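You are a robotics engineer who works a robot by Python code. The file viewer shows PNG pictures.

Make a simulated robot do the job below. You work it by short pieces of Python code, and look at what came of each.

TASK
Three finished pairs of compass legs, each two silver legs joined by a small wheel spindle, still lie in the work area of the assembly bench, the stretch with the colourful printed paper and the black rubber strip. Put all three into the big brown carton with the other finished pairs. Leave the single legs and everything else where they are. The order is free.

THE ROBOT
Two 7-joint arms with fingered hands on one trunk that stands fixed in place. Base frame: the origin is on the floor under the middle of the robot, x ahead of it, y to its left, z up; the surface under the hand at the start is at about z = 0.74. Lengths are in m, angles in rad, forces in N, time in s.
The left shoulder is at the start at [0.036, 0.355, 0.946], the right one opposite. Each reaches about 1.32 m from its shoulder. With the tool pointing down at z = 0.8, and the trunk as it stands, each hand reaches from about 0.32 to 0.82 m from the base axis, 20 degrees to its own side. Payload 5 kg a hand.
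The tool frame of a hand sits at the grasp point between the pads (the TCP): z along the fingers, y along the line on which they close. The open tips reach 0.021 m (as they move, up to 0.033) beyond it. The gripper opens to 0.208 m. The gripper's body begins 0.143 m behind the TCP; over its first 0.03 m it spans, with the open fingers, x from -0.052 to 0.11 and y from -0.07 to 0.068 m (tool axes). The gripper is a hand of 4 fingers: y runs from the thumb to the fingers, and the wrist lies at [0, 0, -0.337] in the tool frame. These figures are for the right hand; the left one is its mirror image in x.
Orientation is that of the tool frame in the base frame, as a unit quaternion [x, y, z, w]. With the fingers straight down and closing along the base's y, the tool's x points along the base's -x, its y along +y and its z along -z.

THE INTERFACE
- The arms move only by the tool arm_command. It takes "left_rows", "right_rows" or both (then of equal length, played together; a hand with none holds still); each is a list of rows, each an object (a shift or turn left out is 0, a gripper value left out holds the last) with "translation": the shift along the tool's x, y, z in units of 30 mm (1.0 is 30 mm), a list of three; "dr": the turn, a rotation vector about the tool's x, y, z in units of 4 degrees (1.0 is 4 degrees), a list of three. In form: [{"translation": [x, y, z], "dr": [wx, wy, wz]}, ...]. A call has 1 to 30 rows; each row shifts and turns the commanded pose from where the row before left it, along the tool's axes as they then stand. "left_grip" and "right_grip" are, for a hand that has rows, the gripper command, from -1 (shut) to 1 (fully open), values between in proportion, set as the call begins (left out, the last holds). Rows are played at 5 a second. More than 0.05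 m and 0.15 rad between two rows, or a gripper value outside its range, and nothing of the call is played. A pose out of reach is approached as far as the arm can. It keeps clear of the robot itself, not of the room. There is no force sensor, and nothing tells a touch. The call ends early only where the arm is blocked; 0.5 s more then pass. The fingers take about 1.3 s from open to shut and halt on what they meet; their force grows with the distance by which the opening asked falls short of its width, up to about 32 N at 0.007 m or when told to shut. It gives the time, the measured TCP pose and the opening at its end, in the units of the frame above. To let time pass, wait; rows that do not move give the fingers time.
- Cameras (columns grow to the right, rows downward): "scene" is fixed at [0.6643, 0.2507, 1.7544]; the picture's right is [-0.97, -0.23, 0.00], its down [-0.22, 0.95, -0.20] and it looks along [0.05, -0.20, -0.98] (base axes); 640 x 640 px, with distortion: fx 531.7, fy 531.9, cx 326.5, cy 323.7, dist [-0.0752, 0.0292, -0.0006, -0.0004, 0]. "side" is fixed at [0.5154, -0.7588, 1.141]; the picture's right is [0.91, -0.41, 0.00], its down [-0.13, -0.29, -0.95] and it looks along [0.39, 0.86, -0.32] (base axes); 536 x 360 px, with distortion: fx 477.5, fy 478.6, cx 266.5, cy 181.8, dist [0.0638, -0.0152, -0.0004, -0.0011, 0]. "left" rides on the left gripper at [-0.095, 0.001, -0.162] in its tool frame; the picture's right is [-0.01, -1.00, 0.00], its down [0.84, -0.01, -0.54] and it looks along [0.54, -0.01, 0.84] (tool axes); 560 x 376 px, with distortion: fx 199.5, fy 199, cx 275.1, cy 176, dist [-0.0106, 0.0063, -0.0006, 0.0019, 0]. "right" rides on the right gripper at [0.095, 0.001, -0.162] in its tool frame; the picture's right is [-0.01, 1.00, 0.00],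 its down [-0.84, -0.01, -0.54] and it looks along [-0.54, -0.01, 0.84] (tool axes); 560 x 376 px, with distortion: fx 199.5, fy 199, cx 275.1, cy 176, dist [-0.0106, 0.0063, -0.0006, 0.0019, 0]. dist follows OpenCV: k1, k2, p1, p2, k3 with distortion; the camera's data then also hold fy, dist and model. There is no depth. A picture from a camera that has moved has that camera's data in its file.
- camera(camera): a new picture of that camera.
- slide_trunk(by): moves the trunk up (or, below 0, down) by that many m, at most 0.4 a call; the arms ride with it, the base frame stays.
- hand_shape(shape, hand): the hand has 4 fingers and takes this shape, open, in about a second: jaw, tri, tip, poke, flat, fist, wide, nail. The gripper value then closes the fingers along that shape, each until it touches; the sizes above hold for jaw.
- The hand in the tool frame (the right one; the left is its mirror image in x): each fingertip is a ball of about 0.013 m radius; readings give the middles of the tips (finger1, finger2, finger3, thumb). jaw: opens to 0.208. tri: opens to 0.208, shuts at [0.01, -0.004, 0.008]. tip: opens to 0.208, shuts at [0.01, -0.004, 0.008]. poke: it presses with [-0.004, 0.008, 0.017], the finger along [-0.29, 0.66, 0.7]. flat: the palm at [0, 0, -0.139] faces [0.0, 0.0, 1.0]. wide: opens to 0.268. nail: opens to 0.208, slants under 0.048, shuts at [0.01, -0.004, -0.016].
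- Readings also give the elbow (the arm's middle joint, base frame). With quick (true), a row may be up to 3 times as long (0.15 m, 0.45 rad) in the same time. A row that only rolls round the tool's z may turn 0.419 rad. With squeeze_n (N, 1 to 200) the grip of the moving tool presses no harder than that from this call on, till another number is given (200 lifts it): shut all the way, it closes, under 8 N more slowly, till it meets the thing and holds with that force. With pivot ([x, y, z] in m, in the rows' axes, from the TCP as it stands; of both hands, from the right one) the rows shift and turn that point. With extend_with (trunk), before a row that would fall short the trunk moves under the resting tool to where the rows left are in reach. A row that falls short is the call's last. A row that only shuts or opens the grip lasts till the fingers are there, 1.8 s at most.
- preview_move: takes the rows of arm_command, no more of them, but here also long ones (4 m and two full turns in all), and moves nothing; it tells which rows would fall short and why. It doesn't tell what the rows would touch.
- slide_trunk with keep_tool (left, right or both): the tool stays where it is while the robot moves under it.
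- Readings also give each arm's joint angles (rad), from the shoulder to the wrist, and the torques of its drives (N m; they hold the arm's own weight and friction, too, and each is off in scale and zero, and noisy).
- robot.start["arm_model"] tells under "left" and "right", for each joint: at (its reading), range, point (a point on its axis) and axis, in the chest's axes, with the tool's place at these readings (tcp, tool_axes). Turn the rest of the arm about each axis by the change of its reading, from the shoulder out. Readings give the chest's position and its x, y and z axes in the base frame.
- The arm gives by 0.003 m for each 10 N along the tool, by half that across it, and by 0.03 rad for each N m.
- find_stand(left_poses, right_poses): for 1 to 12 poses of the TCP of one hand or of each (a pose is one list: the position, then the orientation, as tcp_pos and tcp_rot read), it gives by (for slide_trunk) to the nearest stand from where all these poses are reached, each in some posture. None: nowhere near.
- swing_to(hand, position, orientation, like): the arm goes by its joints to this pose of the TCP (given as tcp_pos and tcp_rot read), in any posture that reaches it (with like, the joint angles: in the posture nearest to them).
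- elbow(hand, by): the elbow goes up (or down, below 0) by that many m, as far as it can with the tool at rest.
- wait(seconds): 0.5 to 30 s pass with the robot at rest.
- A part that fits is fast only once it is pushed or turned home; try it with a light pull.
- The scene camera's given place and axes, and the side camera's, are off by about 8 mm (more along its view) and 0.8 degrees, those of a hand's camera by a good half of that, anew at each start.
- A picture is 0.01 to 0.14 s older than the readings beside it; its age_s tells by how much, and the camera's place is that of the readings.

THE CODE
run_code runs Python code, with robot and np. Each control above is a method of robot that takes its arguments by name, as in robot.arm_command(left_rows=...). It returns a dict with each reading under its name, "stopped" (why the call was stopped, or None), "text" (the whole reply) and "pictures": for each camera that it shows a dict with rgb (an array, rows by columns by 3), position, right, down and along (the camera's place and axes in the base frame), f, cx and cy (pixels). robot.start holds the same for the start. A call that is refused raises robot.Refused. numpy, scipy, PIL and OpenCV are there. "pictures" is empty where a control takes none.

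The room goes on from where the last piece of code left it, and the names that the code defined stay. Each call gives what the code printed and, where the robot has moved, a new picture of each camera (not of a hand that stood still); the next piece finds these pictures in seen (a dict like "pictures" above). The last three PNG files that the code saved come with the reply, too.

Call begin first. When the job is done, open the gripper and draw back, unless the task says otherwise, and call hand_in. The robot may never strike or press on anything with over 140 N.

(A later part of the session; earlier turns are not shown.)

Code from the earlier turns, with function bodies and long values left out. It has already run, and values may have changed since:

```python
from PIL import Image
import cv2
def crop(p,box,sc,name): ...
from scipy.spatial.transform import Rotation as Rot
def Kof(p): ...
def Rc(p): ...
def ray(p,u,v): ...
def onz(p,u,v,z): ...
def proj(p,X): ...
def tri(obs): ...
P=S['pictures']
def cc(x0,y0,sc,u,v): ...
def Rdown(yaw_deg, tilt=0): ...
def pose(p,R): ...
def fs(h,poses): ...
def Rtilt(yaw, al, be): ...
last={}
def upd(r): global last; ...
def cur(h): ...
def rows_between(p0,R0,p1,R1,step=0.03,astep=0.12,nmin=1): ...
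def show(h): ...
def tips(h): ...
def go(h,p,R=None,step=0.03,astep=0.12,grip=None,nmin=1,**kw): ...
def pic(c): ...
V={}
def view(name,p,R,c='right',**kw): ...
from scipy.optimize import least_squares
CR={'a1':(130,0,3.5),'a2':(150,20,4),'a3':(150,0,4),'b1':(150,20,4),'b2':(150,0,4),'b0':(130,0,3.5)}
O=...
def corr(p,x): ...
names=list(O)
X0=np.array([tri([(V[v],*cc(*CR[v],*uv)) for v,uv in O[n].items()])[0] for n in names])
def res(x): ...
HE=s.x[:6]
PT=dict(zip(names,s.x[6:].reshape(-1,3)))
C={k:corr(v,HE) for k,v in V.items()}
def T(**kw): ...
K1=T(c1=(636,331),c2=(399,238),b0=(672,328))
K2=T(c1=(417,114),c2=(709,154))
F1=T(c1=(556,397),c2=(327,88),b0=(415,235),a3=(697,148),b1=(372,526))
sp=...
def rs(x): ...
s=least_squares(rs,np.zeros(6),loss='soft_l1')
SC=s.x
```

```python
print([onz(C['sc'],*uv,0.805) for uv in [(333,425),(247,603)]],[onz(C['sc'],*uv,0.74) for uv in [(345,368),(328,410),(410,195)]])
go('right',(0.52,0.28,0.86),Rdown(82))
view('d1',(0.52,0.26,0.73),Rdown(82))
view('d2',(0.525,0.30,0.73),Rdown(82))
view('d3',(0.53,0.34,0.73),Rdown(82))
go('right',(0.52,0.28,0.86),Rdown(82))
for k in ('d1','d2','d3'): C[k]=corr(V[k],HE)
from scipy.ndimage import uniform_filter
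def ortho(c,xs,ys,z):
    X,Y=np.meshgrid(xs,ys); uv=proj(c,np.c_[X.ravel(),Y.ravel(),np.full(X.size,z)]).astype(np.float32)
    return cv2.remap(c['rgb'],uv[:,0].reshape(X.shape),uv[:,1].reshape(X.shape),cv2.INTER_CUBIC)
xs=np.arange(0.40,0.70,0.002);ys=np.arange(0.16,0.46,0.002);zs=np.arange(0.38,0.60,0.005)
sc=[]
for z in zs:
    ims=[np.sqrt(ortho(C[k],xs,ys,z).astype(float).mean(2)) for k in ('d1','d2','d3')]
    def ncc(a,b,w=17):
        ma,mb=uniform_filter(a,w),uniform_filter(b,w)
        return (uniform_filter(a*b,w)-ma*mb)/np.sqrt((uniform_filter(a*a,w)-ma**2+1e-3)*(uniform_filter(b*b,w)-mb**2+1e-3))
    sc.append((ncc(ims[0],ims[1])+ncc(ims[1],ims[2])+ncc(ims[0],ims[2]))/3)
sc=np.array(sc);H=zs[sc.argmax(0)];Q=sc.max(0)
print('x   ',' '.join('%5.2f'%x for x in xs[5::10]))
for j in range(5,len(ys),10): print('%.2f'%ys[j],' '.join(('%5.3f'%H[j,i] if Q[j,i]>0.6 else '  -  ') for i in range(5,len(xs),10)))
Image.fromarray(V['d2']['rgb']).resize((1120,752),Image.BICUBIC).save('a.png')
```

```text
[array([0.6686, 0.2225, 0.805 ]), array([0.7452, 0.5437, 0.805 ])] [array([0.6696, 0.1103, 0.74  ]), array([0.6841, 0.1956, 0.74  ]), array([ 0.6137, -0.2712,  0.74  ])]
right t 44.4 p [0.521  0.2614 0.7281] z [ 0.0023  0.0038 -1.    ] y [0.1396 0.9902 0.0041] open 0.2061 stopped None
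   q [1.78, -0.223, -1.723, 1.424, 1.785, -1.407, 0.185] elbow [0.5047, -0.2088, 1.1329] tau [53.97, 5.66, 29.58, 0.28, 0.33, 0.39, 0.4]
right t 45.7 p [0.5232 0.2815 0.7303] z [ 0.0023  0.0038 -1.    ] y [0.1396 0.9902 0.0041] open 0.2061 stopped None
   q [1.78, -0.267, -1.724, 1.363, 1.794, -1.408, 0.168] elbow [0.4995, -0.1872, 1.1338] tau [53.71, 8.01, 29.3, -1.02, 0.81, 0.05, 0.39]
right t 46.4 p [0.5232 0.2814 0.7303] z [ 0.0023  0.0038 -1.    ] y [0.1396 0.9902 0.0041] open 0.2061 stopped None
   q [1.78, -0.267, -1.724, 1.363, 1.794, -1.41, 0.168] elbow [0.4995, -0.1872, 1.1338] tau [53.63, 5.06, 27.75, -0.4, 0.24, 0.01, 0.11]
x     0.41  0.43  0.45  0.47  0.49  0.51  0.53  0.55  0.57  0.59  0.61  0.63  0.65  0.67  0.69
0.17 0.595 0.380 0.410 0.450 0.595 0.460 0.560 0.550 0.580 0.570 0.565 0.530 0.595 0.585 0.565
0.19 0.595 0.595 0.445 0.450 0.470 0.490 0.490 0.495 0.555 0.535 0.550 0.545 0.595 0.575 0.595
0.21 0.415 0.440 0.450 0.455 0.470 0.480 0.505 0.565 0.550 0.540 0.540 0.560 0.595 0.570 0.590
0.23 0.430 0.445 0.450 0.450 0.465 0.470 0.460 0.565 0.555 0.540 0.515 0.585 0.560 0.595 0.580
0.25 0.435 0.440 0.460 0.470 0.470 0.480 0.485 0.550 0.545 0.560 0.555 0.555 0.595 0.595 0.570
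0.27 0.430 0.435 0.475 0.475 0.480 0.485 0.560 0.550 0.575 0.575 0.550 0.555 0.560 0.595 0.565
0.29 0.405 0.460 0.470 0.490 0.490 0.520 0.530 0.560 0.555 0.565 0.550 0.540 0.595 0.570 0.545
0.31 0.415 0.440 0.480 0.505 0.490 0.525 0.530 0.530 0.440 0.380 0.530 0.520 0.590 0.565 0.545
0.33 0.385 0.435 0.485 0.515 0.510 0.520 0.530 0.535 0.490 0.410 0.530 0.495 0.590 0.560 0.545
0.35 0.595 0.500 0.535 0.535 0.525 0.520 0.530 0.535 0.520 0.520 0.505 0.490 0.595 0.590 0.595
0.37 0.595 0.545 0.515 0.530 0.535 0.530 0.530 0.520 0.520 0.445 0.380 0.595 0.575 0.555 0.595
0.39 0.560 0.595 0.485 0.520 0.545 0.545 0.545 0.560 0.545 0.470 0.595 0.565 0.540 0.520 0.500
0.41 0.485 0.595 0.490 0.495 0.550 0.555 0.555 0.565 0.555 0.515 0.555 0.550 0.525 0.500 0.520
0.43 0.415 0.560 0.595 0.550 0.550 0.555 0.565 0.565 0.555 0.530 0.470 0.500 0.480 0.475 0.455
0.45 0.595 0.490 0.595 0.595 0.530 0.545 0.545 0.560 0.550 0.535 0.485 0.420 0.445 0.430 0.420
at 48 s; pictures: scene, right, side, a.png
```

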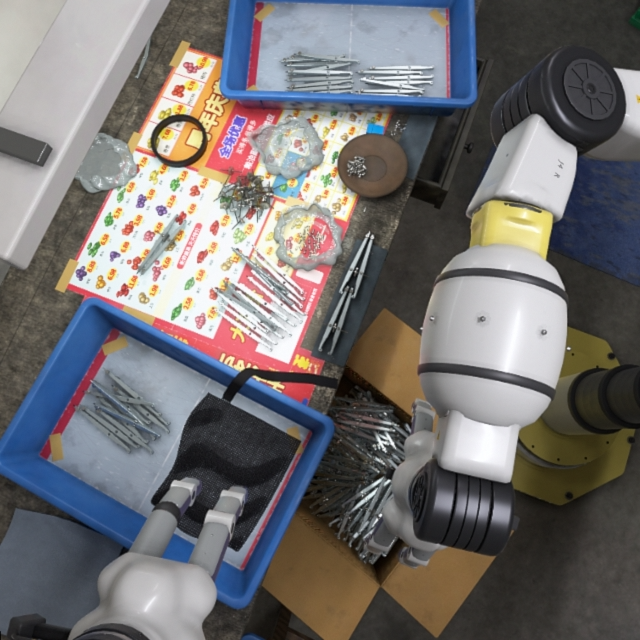

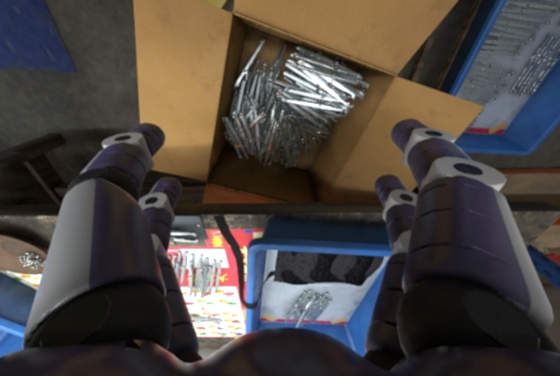

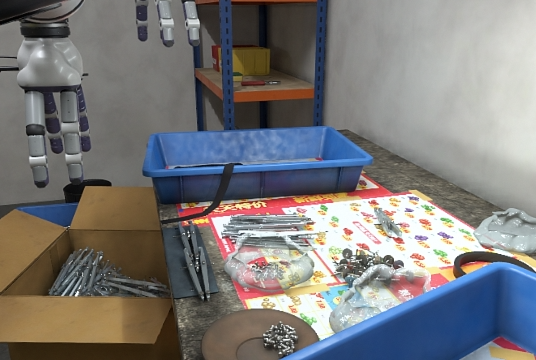

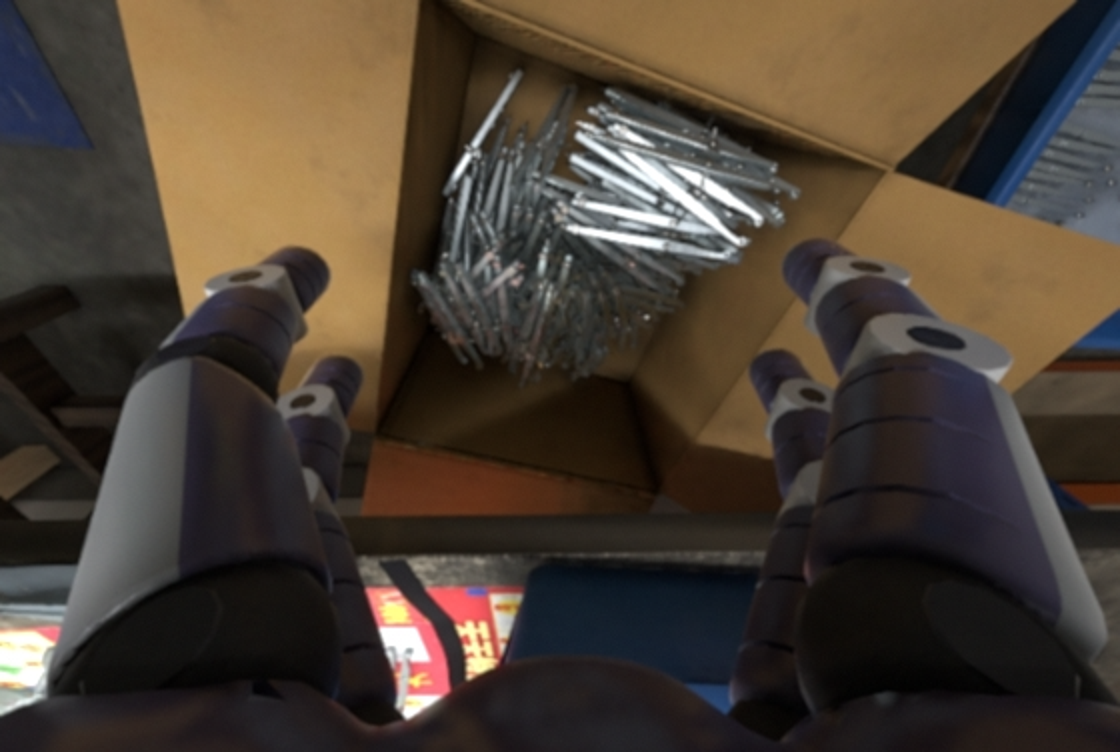

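```python
print(last['text'])
def prev(h,*targets):
    p,R=cur(h); rows=[]
    for p1,R1 in targets:
        rows+=rows_between(p,R,np.array(p1,float),R1,step=0.1,astep=0.3); p,R=np.array(p1,float),R1
    print(len(rows),robot.preview_move(**{h+'_rows':rows})['text'])
prev('right',((0.523,0.28,0.73),Rdown(82)),((0.53,0.34,0.73),Rdown(82)))
prev('right',((0.53,0.26,0.56),Rdown(150)))
prev('right',((0.53,0.24,0.56),Rdown(150)))
V['d4']=pic('right');C['d4']=corr(V['d4'],HE)
def sweep(keys,pairs,w=15):
    sc=[]
    for z in zs:
        ims={k:np.sqrt(ortho(C[k],xs,ys,z).astype(float).mean(2)) for k in keys}
        sc.append(np.mean([ncc(ims[a],ims[b],w) for a,b in pairs],0))
    sc=np.array(sc);H=zs[sc.argmax(0)];Q=sc.max(0)
    print('x   ',' '.join('%5.2f'%x for x in xs[5::10]))
    for j in range(5,len(ys),10): print('%.2f'%ys[j],' '.join(('%5.3f'%H[j,i] if Q[j,i]>0.45 else '  -  ') for i in range(5,len(xs),10)))
sweep(['d1','d2','d4','sc'],[('d1','d4'),('d2','d4'),('d1','sc'),('d4','sc')])
```

```text
time_s: 47.9
left_tcp_pos: [0.7859, 0.4576, 1.0907]
left_tcp_rot: [-0.029, 1.0, 0.001, 0.0]
left_opening: 0.2078
left_shape: jaw
left_fingertips: [[-0.0293, 0.1166, 0.0083], [0.0295, 0.1168, 0.0078], [0.0293, -0.1173, 0.008], [-0.0293, -0.1169, 0.0082]]
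left_joint angles: [2.009, 0.681, -1.491, 1.175, -1.388, 2.011, -0.965]
left_joint torques: [51.45, -1.83, 14.33, -3.5, -0.87, -0.41, -0.25]
left_elbow: [0.4074, 0.6485, 1.2197]
right_tcp_pos: [0.5204, 0.2813, 0.8591]
right_tcp_rot: [0.07, 0.998, -0.001, -0.002]
right_opening: 0.2061
right_shape: jaw
right_fingertips: [[0.0288, 0.1174, 0.0094], [-0.0288, 0.1168, 0.0081], [-0.0295, -0.1176, 0.0082], [0.0286, -0.1168, 0.0082]]
right_joint angles: [1.895, -0.262, -1.587, 1.311, 1.885, -1.559, 0.136]
right_joint torques: [52.07, 10.54, 27.46, -1.75, 0.7, 0.0, 0.39]
right_elbow: [0.4854, -0.1842, 1.1929]
right joints allow a turn about the tool's z of: [0.0, -3.142]
trunk travel left (down, up): [-0.425, 0.196]
chest position: [0.0052, 0.0007, 1.0471]
chest axes: [[0.9998, 0.0, -0.0182], [0.0, 1.0, -0.0001], [0.0182, 0.0001, 0.9998]]
3 right hand would fall short: row 3 (row 3: the arm would meet the robot's body; short by 0.057 m and 0.0 rad; no clear posture reaches the last pose from here; it does with the tool turned by [0.209, 0.157, 0.0] rad about the base axes; with extend_with the robot looks for a place from which the rows are in reach)
right fingertips at the last pose, as now bent (base frame): [[0.517, 0.459, 0.721], [0.575, 0.452, 0.722], [0.543, 0.22, 0.723], [0.486, 0.228, 0.723]]
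4 every row is in reach
right fingertips at the last pose, as now bent (base frame): [[0.415, 0.292, 0.552], [0.443, 0.342, 0.553], [0.646, 0.226, 0.553], [0.618, 0.176, 0.553]]
4 every row is in reach
right fingertips at the last pose, as now bent (base frame): [[0.415, 0.272, 0.552], [0.443, 0.322, 0.553], [0.647, 0.206, 0.553], [0.618, 0.156, 0.553]]
x     0.41  0.43  0.45  0.47  0.49  0.51  0.53  0.55  0.57  0.59  0.61  0.63  0.65  0.67  0.69
0.17 0.595 0.380 0.590 0.595 0.595 0.425 0.480 0.545 0.550 0.535 0.530 0.520 0.515 0.510 0.575
0.19 0.585 0.595 0.595 0.595 0.425 0.440 0.570 0.565 0.555 0.545 0.535 0.525 0.515 0.505 0.565
0.21 0.595 0.595 0.420 0.420 0.445 0.490 0.555 0.550 0.550 0.545 0.535 0.530 0.520   -     -  
0.23 0.390 0.410 0.415 0.430 0.420 0.465 0.555 0.550 0.545 0.545 0.510 0.535   -     -     -  
0.25 0.405 0.410 0.435 0.475 0.450 0.435 0.520 0.560 0.540 0.550 0.550 0.540 0.555   -     -  
0.27 0.410 0.415   -   0.485 0.500   -   0.535 0.540 0.540 0.555 0.550 0.535   -     -     -  
0.29 0.410 0.425 0.475 0.430 0.460 0.530 0.530 0.545 0.545 0.555   -     -   0.565   -   0.505
0.31 0.415 0.425 0.505 0.505 0.510 0.530 0.530 0.525   -   0.540   -     -   0.515 0.515 0.490
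0.33 0.475 0.420 0.450 0.515 0.510 0.525 0.530 0.530 0.525 0.450 0.530   -   0.480 0.480   -  
0.35 0.595 0.505 0.570 0.575 0.520 0.520 0.535 0.540 0.530 0.525 0.440   -   0.480 0.480   -  
0.37 0.595 0.515 0.525 0.530 0.530 0.525 0.470 0.545 0.540 0.530 0.455 0.445   -     -     -  
0.39 0.405 0.500 0.515 0.535 0.545 0.550 0.560 0.550 0.550 0.530 0.460   -     -   0.595 0.585
0.41 0.380 0.460 0.510 0.530 0.550 0.550 0.555 0.560 0.560   -   0.460 0.460 0.455 0.585 0.565
0.43   -   0.410 0.595 0.525 0.550 0.555 0.560 0.570 0.560   -   0.490 0.455 0.495 0.480 0.450
0.45   -   0.380 0.465 0.595 0.540 0.555 0.555 0.565 0.485 0.545 0.550 0.505 0.450 0.425 0.410
at 48 s; pictures: scene, side
```

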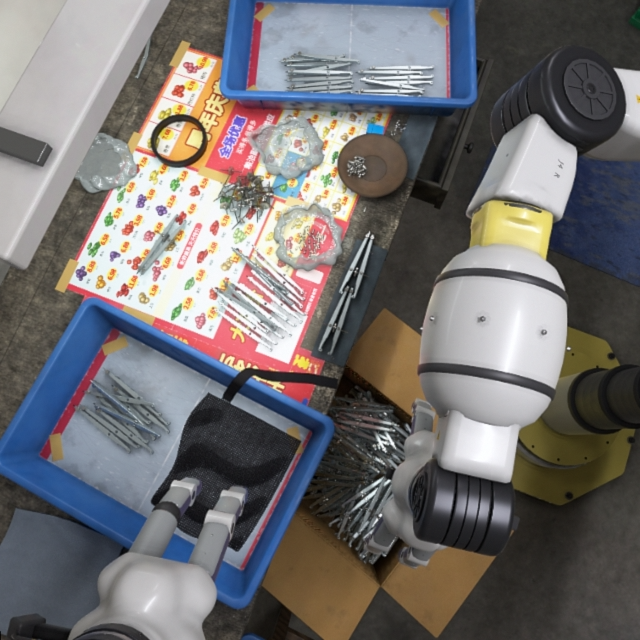

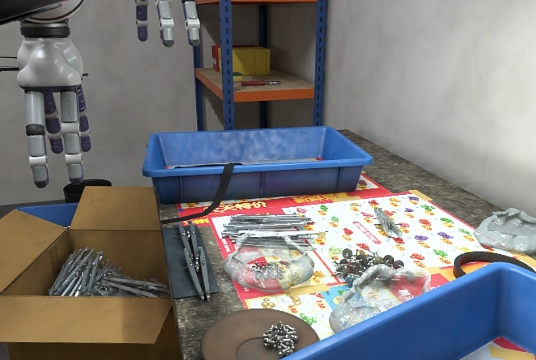

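```python
def G(w): return float(2*w/0.208-1)
cA=(PT['A_riv_f']+PT['A_riv_n'])/2
aA=(PT['A_head_f']+PT['A_head_n']-PT['A_tip_f']-PT['A_tip_n']);aA[2]=0;aA/=np.linalg.norm(aA); lA=np.array([aA[1],-aA[0],0])
yawA=np.degrees(np.arctan2(-lA[1],-lA[0])); print(cA,aA,yawA)
gA=cA-0.005*aA-0.004*lA
RA=Rdown(yawA-3)
go('right',(0.55,0.15,0.88),Rdown(130),grip=G(0.042))
go('right',(gA[0],gA[1],0.86),RA)
go('right',(gA[0],gA[1],0.80),RA,step=0.015)
upd(robot.wait(seconds=0.5))
go('right',(gA[0],gA[1],0.795),RA); show('right')
print(gA); print(last['right_fingertips'])
t=tips('right'); print(t); print('axial,lateral',np.c_[(t-cA)@aA,(t-cA)@lA])
V['e1']=pic('right'); crop(V['e1'],(175,60,375,260),5,'a.png')
crop(pic('side'),(130,200,330,330),5,'b.png')
```

```text
[ 0.6898 -0.0802  0.7549] [0.1452 0.9894 0.    ] 171.64937743895214
right t 55.3 p [ 0.6851 -0.0848  0.795 ] z [-0.0044 -0.001  -1.    ] y [-0.9807  0.1957  0.0041] open 0.042 stopped None
   q [1.672, 0.4, -1.522, 1.653, 1.658, -1.649, -1.684] elbow [0.5051, -0.5189, 1.0934] tau [64.75, -0.57, 29.77, 1.6, 0.16, 0.14, 0.29]
[ 0.6851 -0.0846  0.7549]
[[0.0291, 0.0342, 0.008], [-0.0287, 0.0333, 0.0089], [-0.0289, -0.0336, 0.0082], [0.0288, -0.033, 0.008]]
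[[ 0.6458 -0.1067  0.7872]
 [ 0.658  -0.0501  0.7862]
 [ 0.7237 -0.063   0.7866]
 [ 0.7118 -0.1195  0.7869]]
axial,lateral [[-0.0325 -0.0396]
 [ 0.0251 -0.0358]
 [ 0.0219  0.0311]
 [-0.0357  0.0275]]
at 55 s; pictures: scene, right, side, a.png, b.png
```

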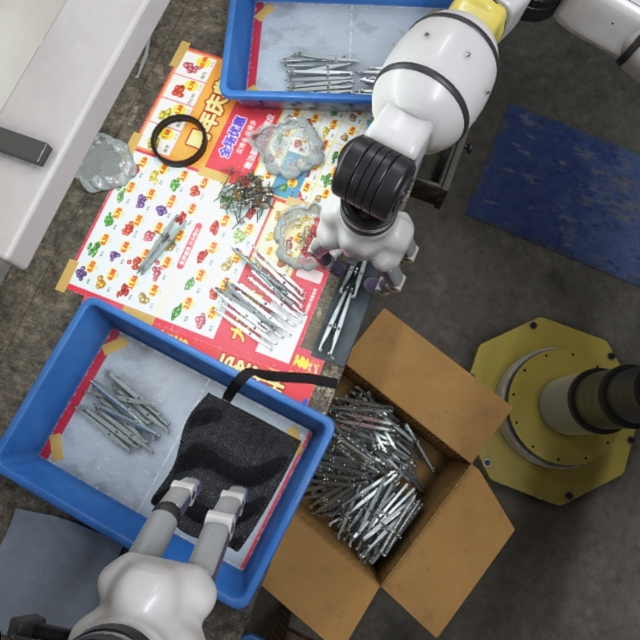

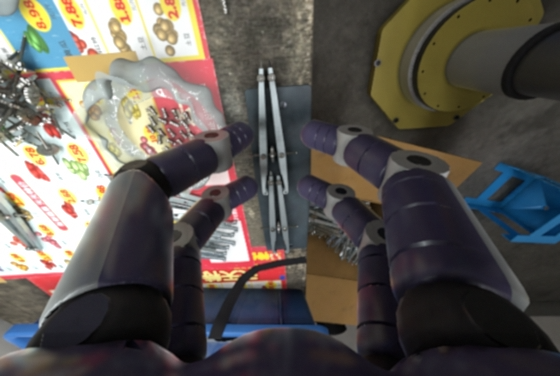

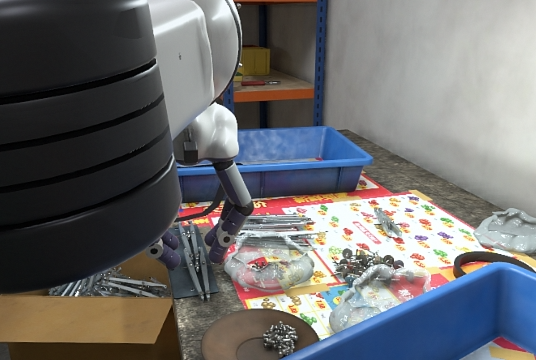

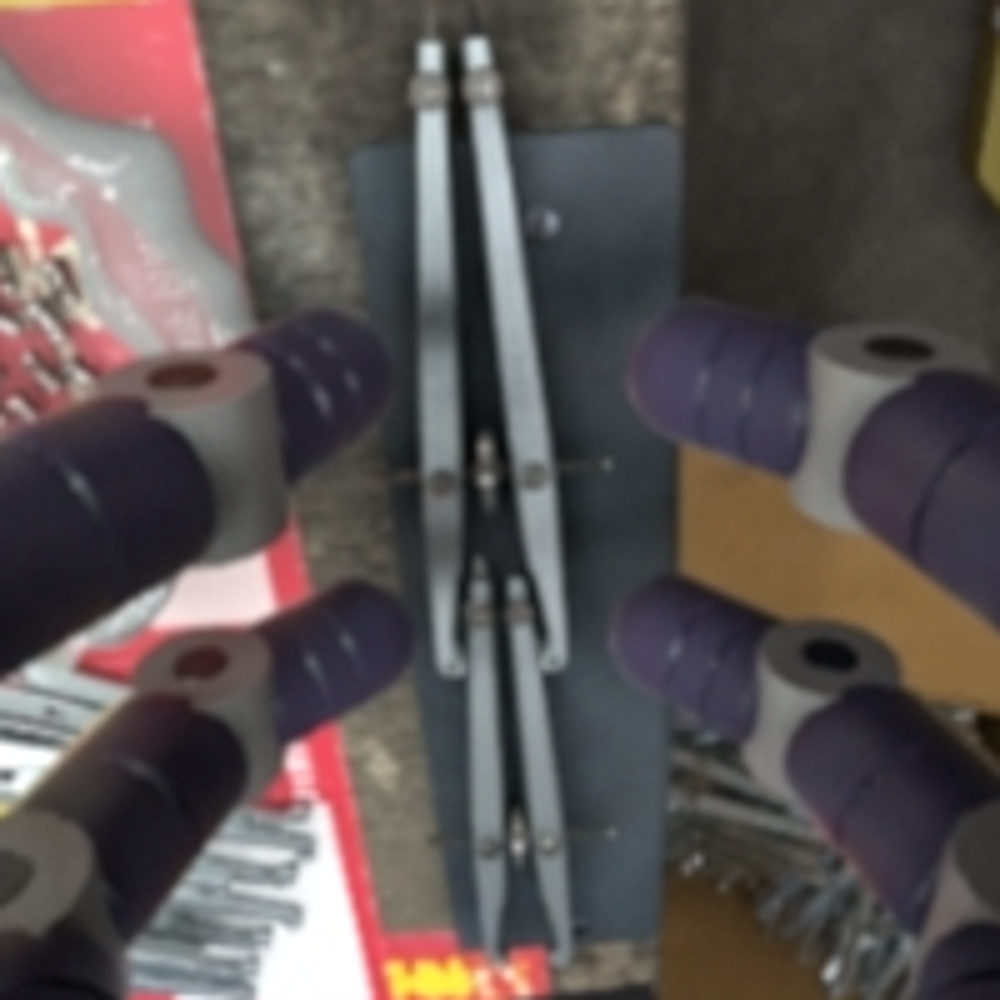

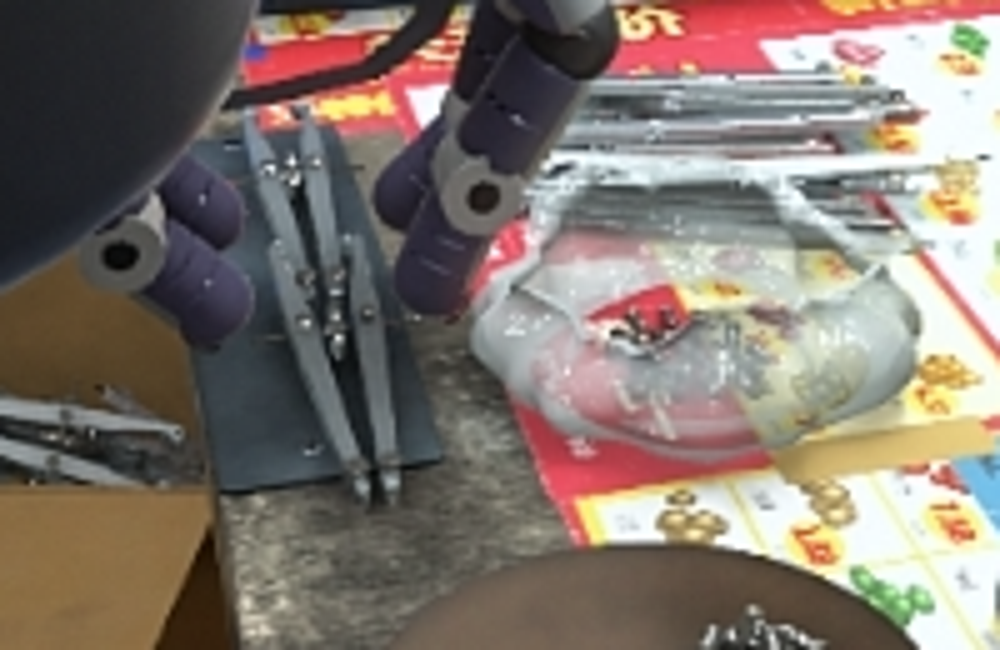

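```python
def rel(h,d,n=1,grip=None,**kw):
    p,R=cur(h); a={h+'_rows':[{'translation':[float(v) for v in R.inv().apply(np.array(d,float))/n/0.03]}]*n}
    if grip is not None:a[h+'_grip']=grip
    r=upd(robot.arm_command(**a,**kw))
    if r['stopped']:print('STOPPED',r['stopped'])
    return r
def tau(h,n=4):
    return np.mean([upd(robot.wait(seconds=0.5))[h+'_joint torques'] for i in range(n)],0)
for dz in (0.01,0.008,0.005,0.003,0.002,0.002):
    rel('right',(0,0,-dz),2); tq=tau('right',3); print(cur('right')[0],tq,np.array(last['right_fingertips'])[:,1:].ravel())
V['e2']=pic('right'); crop(V['e2'],(175,60,375,260),5,'a.png')
crop(pic('side'),(130,200,330,330),5,'b.png')
```

```text
[ 0.6844 -0.0856  0.786 ] [63.0233 -0.9067 30.69    3.3167  0.4533  0.19    0.35  ] [ 0.0342  0.008   0.0333  0.0089 -0.0336  0.0082 -0.033   0.008 ]
[ 0.6852 -0.0859  0.7776] [63.7133 -1.21   30.16    4.09    0.3     0.0467  0.28  ] [ 0.0342  0.008   0.0333  0.0089 -0.0336  0.0082 -0.033   0.008 ]
[ 0.685  -0.0858  0.7732] [63.7633 -0.5    31.0667  4.3733  0.4333  0.25    0.23  ] [ 0.0342  0.008   0.0333  0.0089 -0.0336  0.0082 -0.033   0.008 ]
[ 0.6844 -0.0862  0.7695] [64.19   -0.5567 30.9767  3.5933  0.3433  0.1467  0.2567] [ 0.0342  0.008   0.0333  0.0089 -0.0336  0.0082 -0.033   0.008 ]
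[ 0.6851 -0.0854  0.7659] [62.92   -1.0867 30.7633  3.3067  0.3867  0.0833  0.4   ] [ 0.0342  0.008   0.0338  0.0084 -0.0336  0.0082 -0.033   0.008 ]
[ 0.6849 -0.0854  0.7657] [61.3233 -1.1333 28.9033  3.7633  0.4267  0.0833  0.2033] [ 0.0342  0.008   0.0322  0.0074 -0.0336  0.0082 -0.033   0.008 ]
at 69 s; pictures: scene, right, side, a.png, b.png
```

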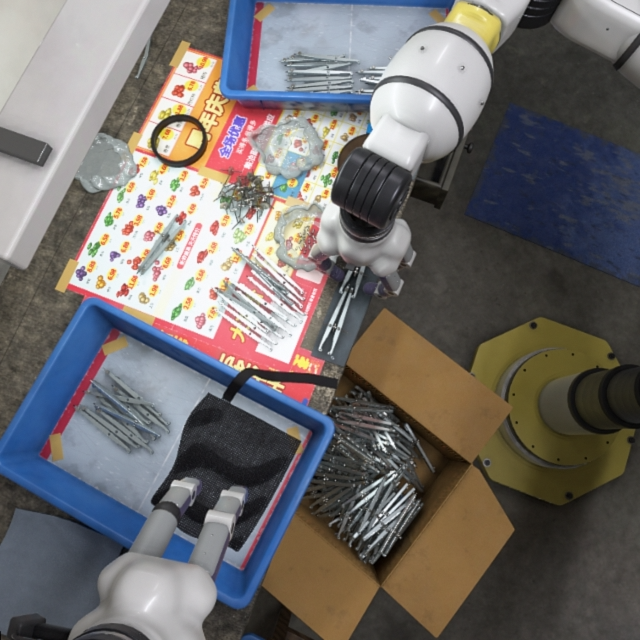

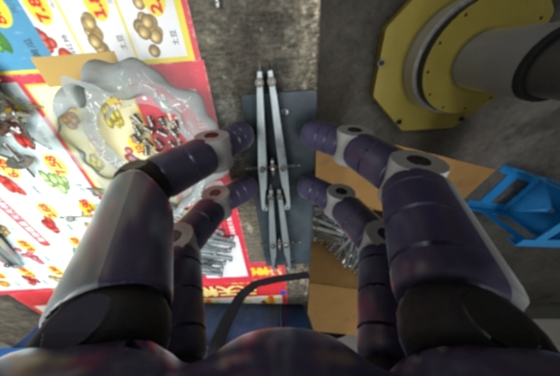

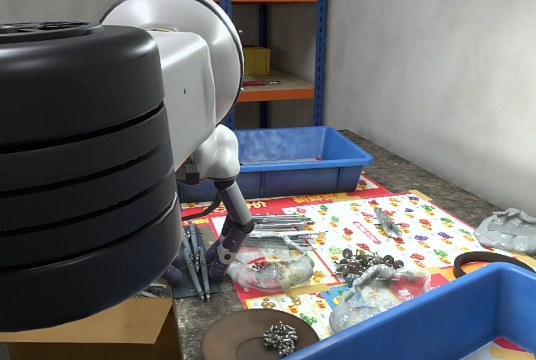

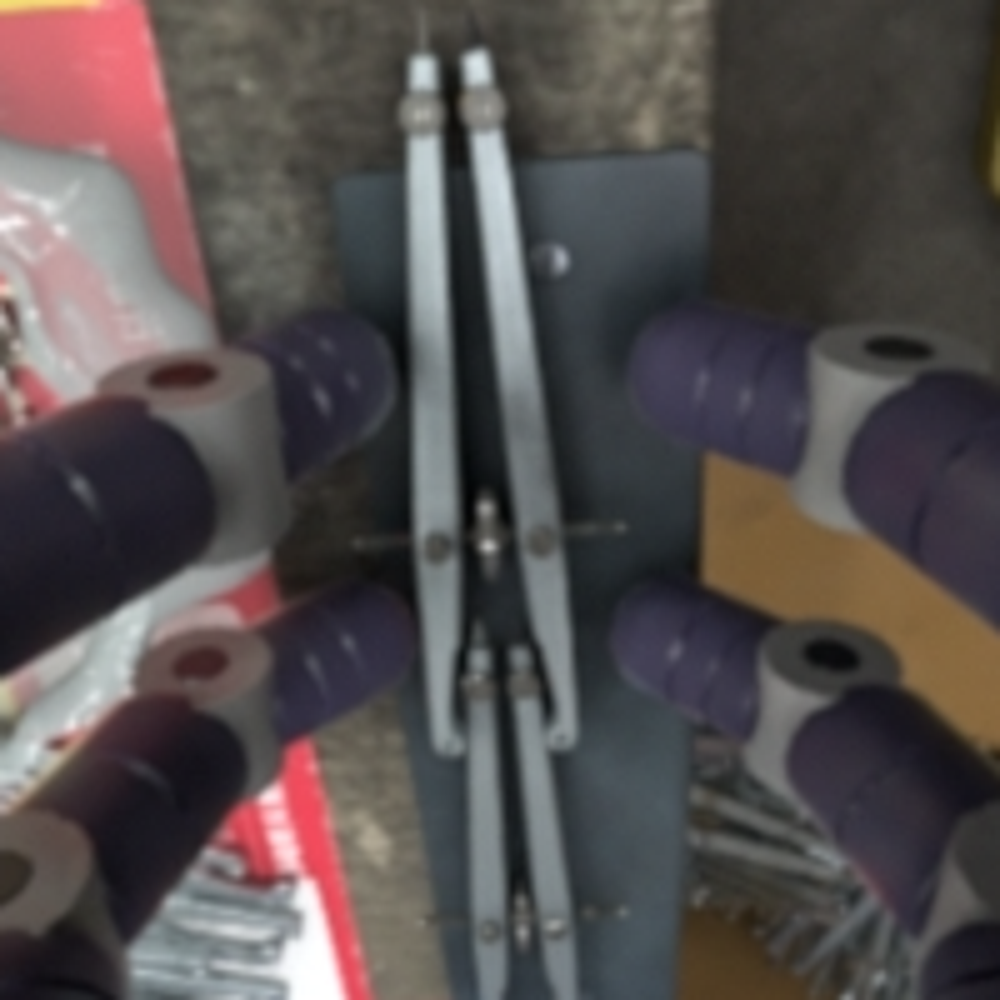

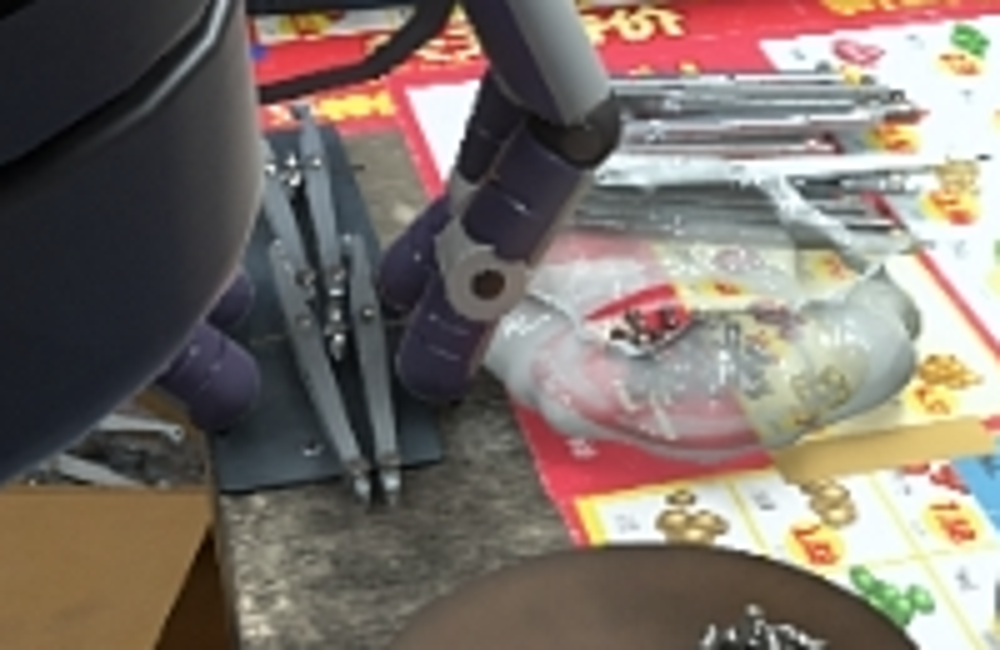

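```python
rel('right',(0,0,0.002),1); print(cur('right')[0],tau('right',2))
r=upd(robot.arm_command(right_rows=[{}]*6,right_grip=-1,squeeze_n=7)); show('right'); print(last['right_fingertips'])
print(tau('right',2),last['right_opening'])
V['e3']=pic('right'); crop(V['e3'],(175,60,375,260),5,'a.png')
crop(pic('side'),(130,200,330,330),5,'b.png')
```

```text
[ 0.685  -0.0855  0.7656] [62.51  -1.76  30.19   4.45   0.44   0.035  0.395]
right t 72.0 p [ 0.6847 -0.0859  0.7666] z [-0.0034 -0.0054 -1.    ] y [-0.9812  0.1929  0.0023] open 0.0259 stopped None
   q [1.639, 0.401, -1.536, 1.658, 1.625, -1.628, -1.684] elbow [0.5035, -0.5229, 1.0783] tau [62.03, 1.07, 29.24, 2.42, 0.27, 0.08, 0.3]
[[0.0293, 0.0137, 0.0069], [-0.0293, 0.0244, 0.0082], [-0.0293, -0.0298, 0.0081], [0.0297, -0.0252, 0.0087]]
[61.95  -1.85  29.165  3.89   0.34   0.245  0.365] 0.0266
at 73 s; pictures: scene, right, side, a.png, b.png
```

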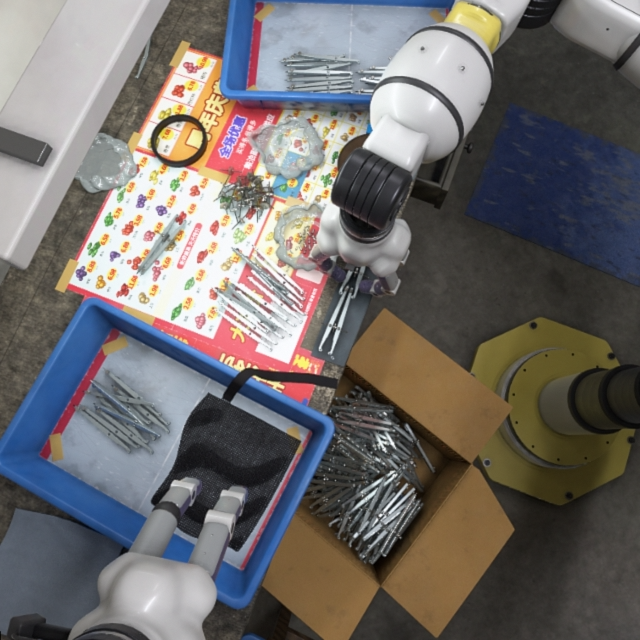

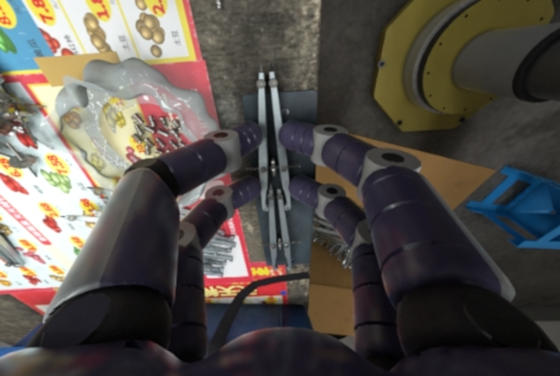

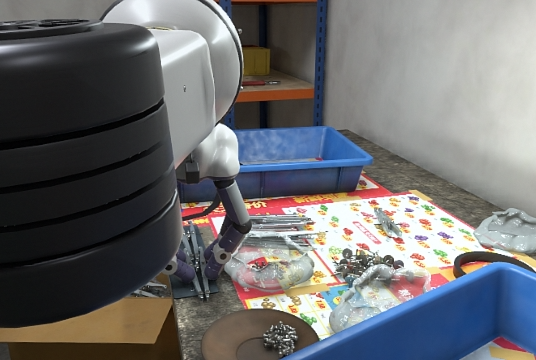

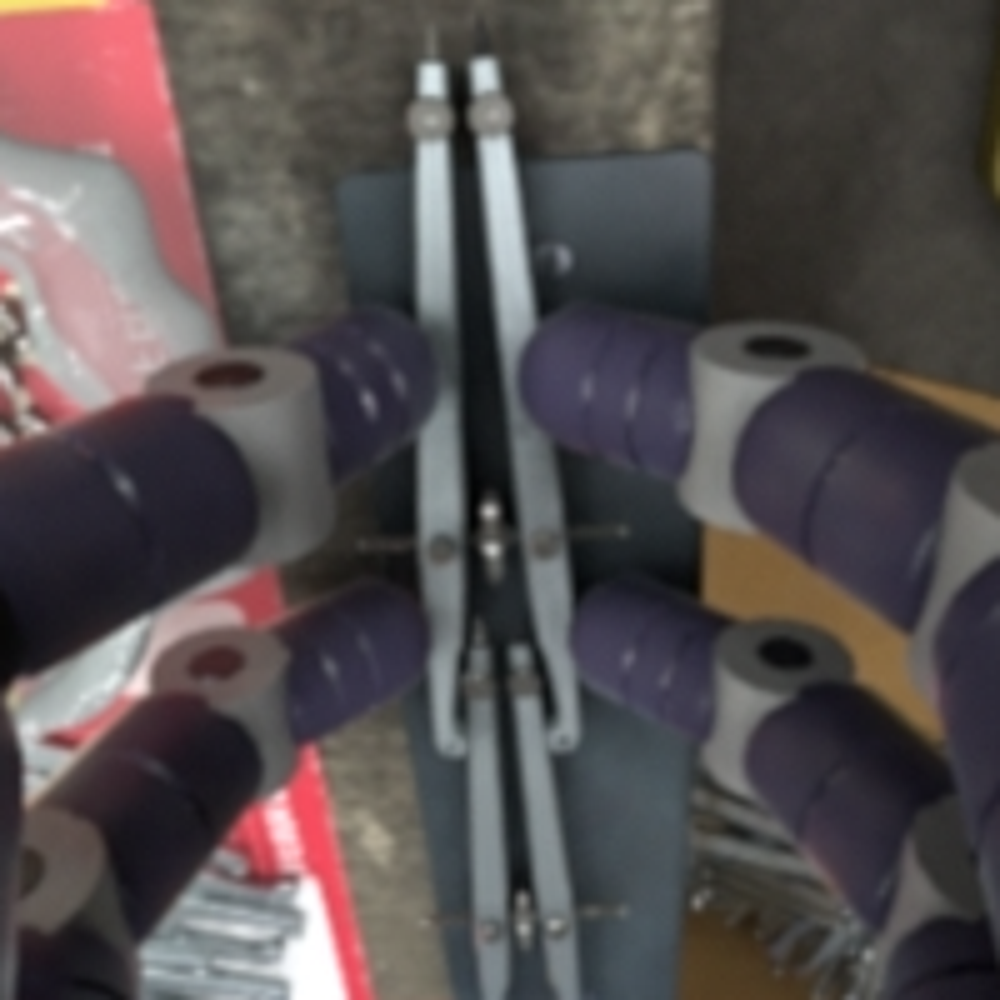

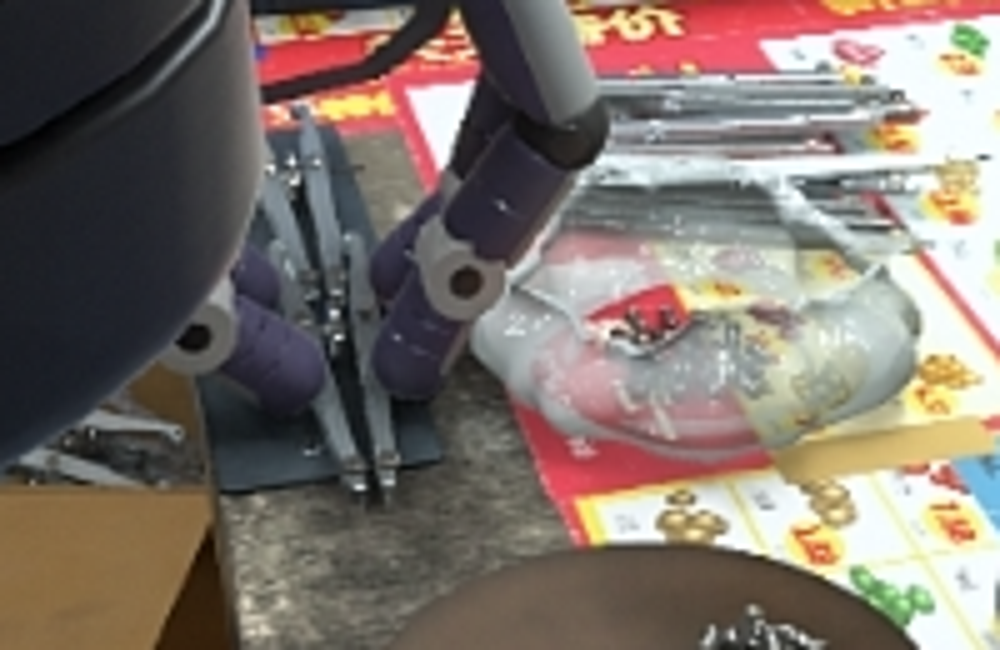

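```python
rel('right',(0,0,0.008),3); upd(robot.wait(seconds=1.0)); show('right'); print(last['right_fingertips'])
V['e4']=pic('right'); crop(V['e4'],(175,60,375,260),5,'a.png')
crop(pic('side'),(130,200,330,330),5,'b.png')
```

```text
right t 75.5 p [ 0.6848 -0.0874  0.7741] z [-0.0034 -0.0054 -1.    ] y [-0.9807  0.1957  0.0023] open 0.0253 stopped None
   q [1.644, 0.401, -1.529, 1.658, 1.632, -1.635, -1.684] elbow [0.5089, -0.5223, 1.0842] tau [63.12, -0.95, 29.9, 3.81, 0.41, 0.32, 0.36]
[[0.0293, 0.0094, 0.0052], [-0.0296, 0.0225, 0.0071], [-0.0293, -0.0298, 0.0081], [0.029, -0.0211, 0.0059]]
at 78 s; pictures: scene, right, side, a.png, b.png
```

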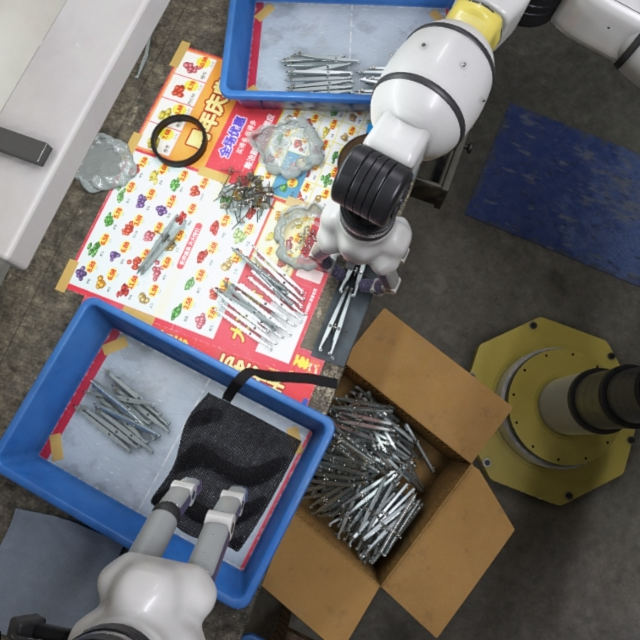

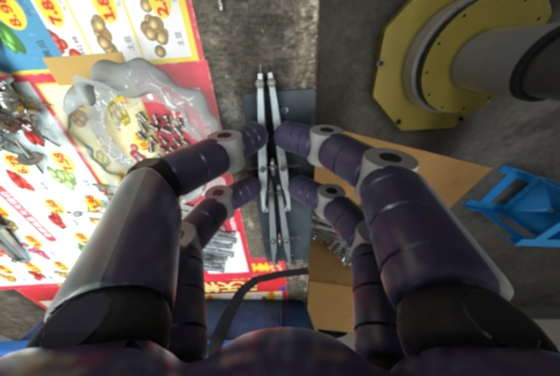

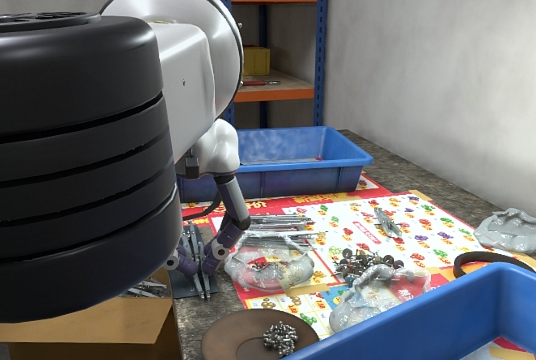

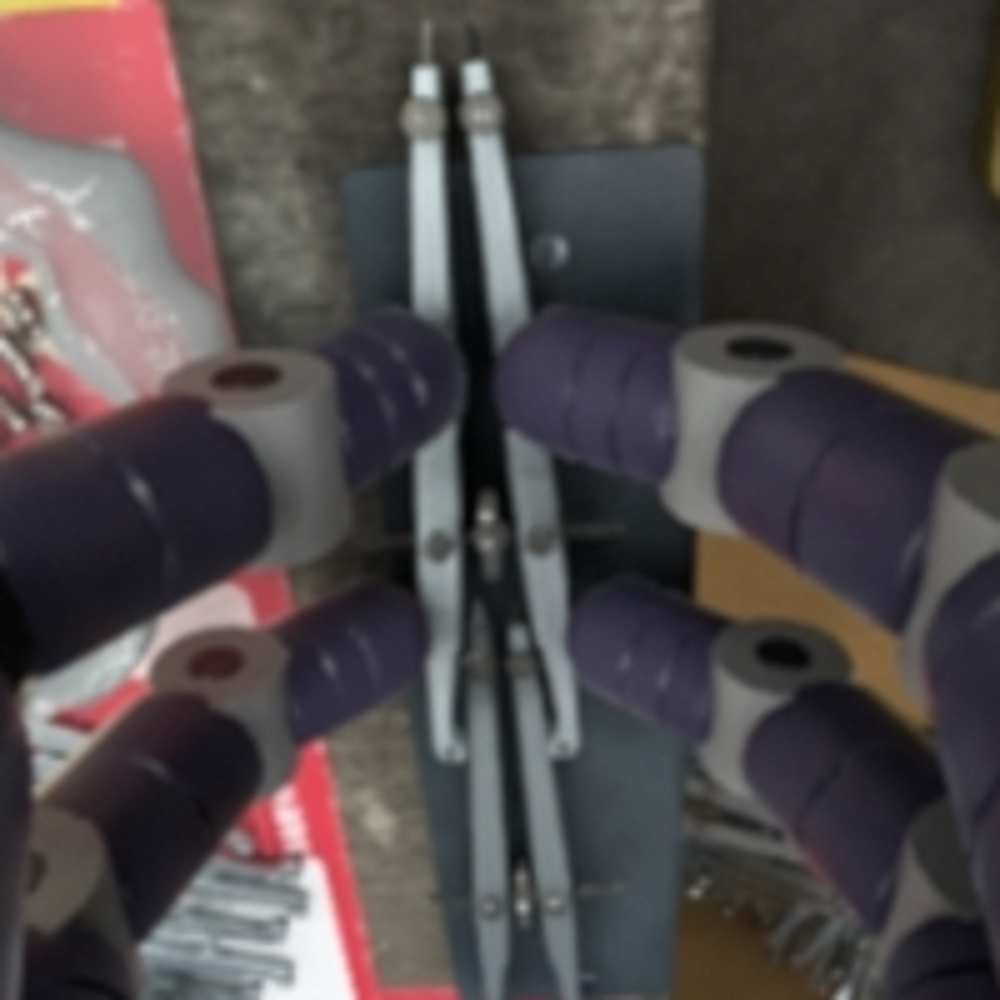

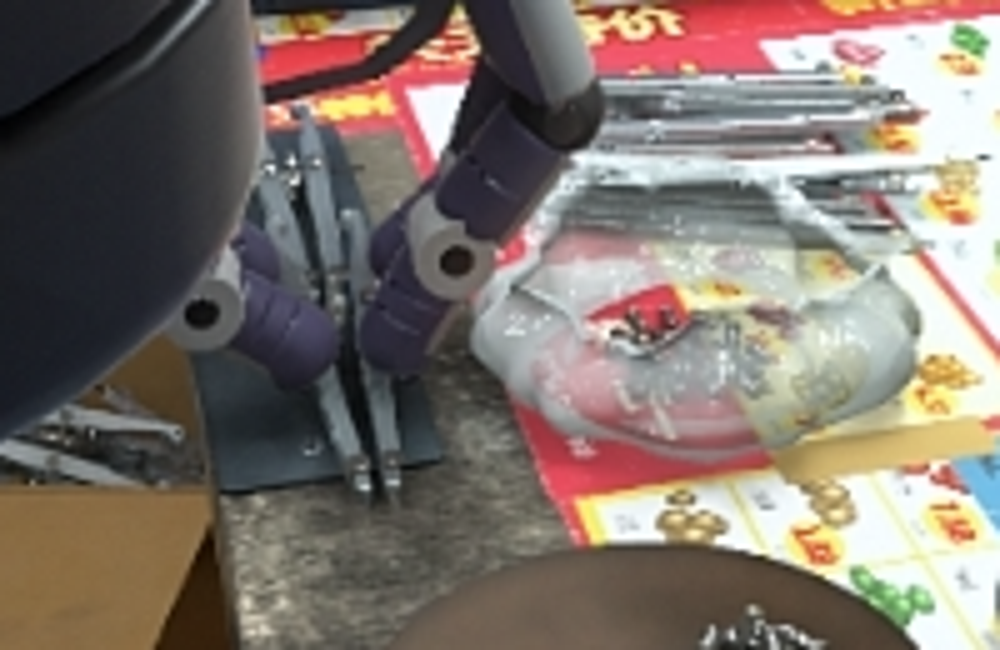

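```python
rel('right',(0,0,-0.003),2)
r=upd(robot.arm_command(right_rows=[{}]*5,right_grip=G(0.042))); print(last['right_opening'])
go('right',(gA[0],gA[1],0.785),RA); upd(robot.wait(seconds=0.5)); show('right')
V['e5']=pic('right'); C['e5']=corr(V['e5'],HE); crop(V['e5'],(175,60,375,260),5,'a.png')
crop(pic('side'),(130,200,330,330),5,'b.png')
```

```text
0.0408
right t 84.0 p [ 0.6829 -0.0864  0.7858] z [ 0.0034  0.0053 -1.    ] y [-0.9801  0.1984 -0.0023] open 0.0411 stopped None
   q [1.669, 0.408, -1.539, 1.667, 1.649, -1.62, -1.682] elbow [0.5046, -0.5225, 1.0912] tau [62.03, -0.68, 30.04, 3.7, 0.28, 0.1, 0.25]
at 84 s; pictures: scene, right, side, a.png, b.png
```

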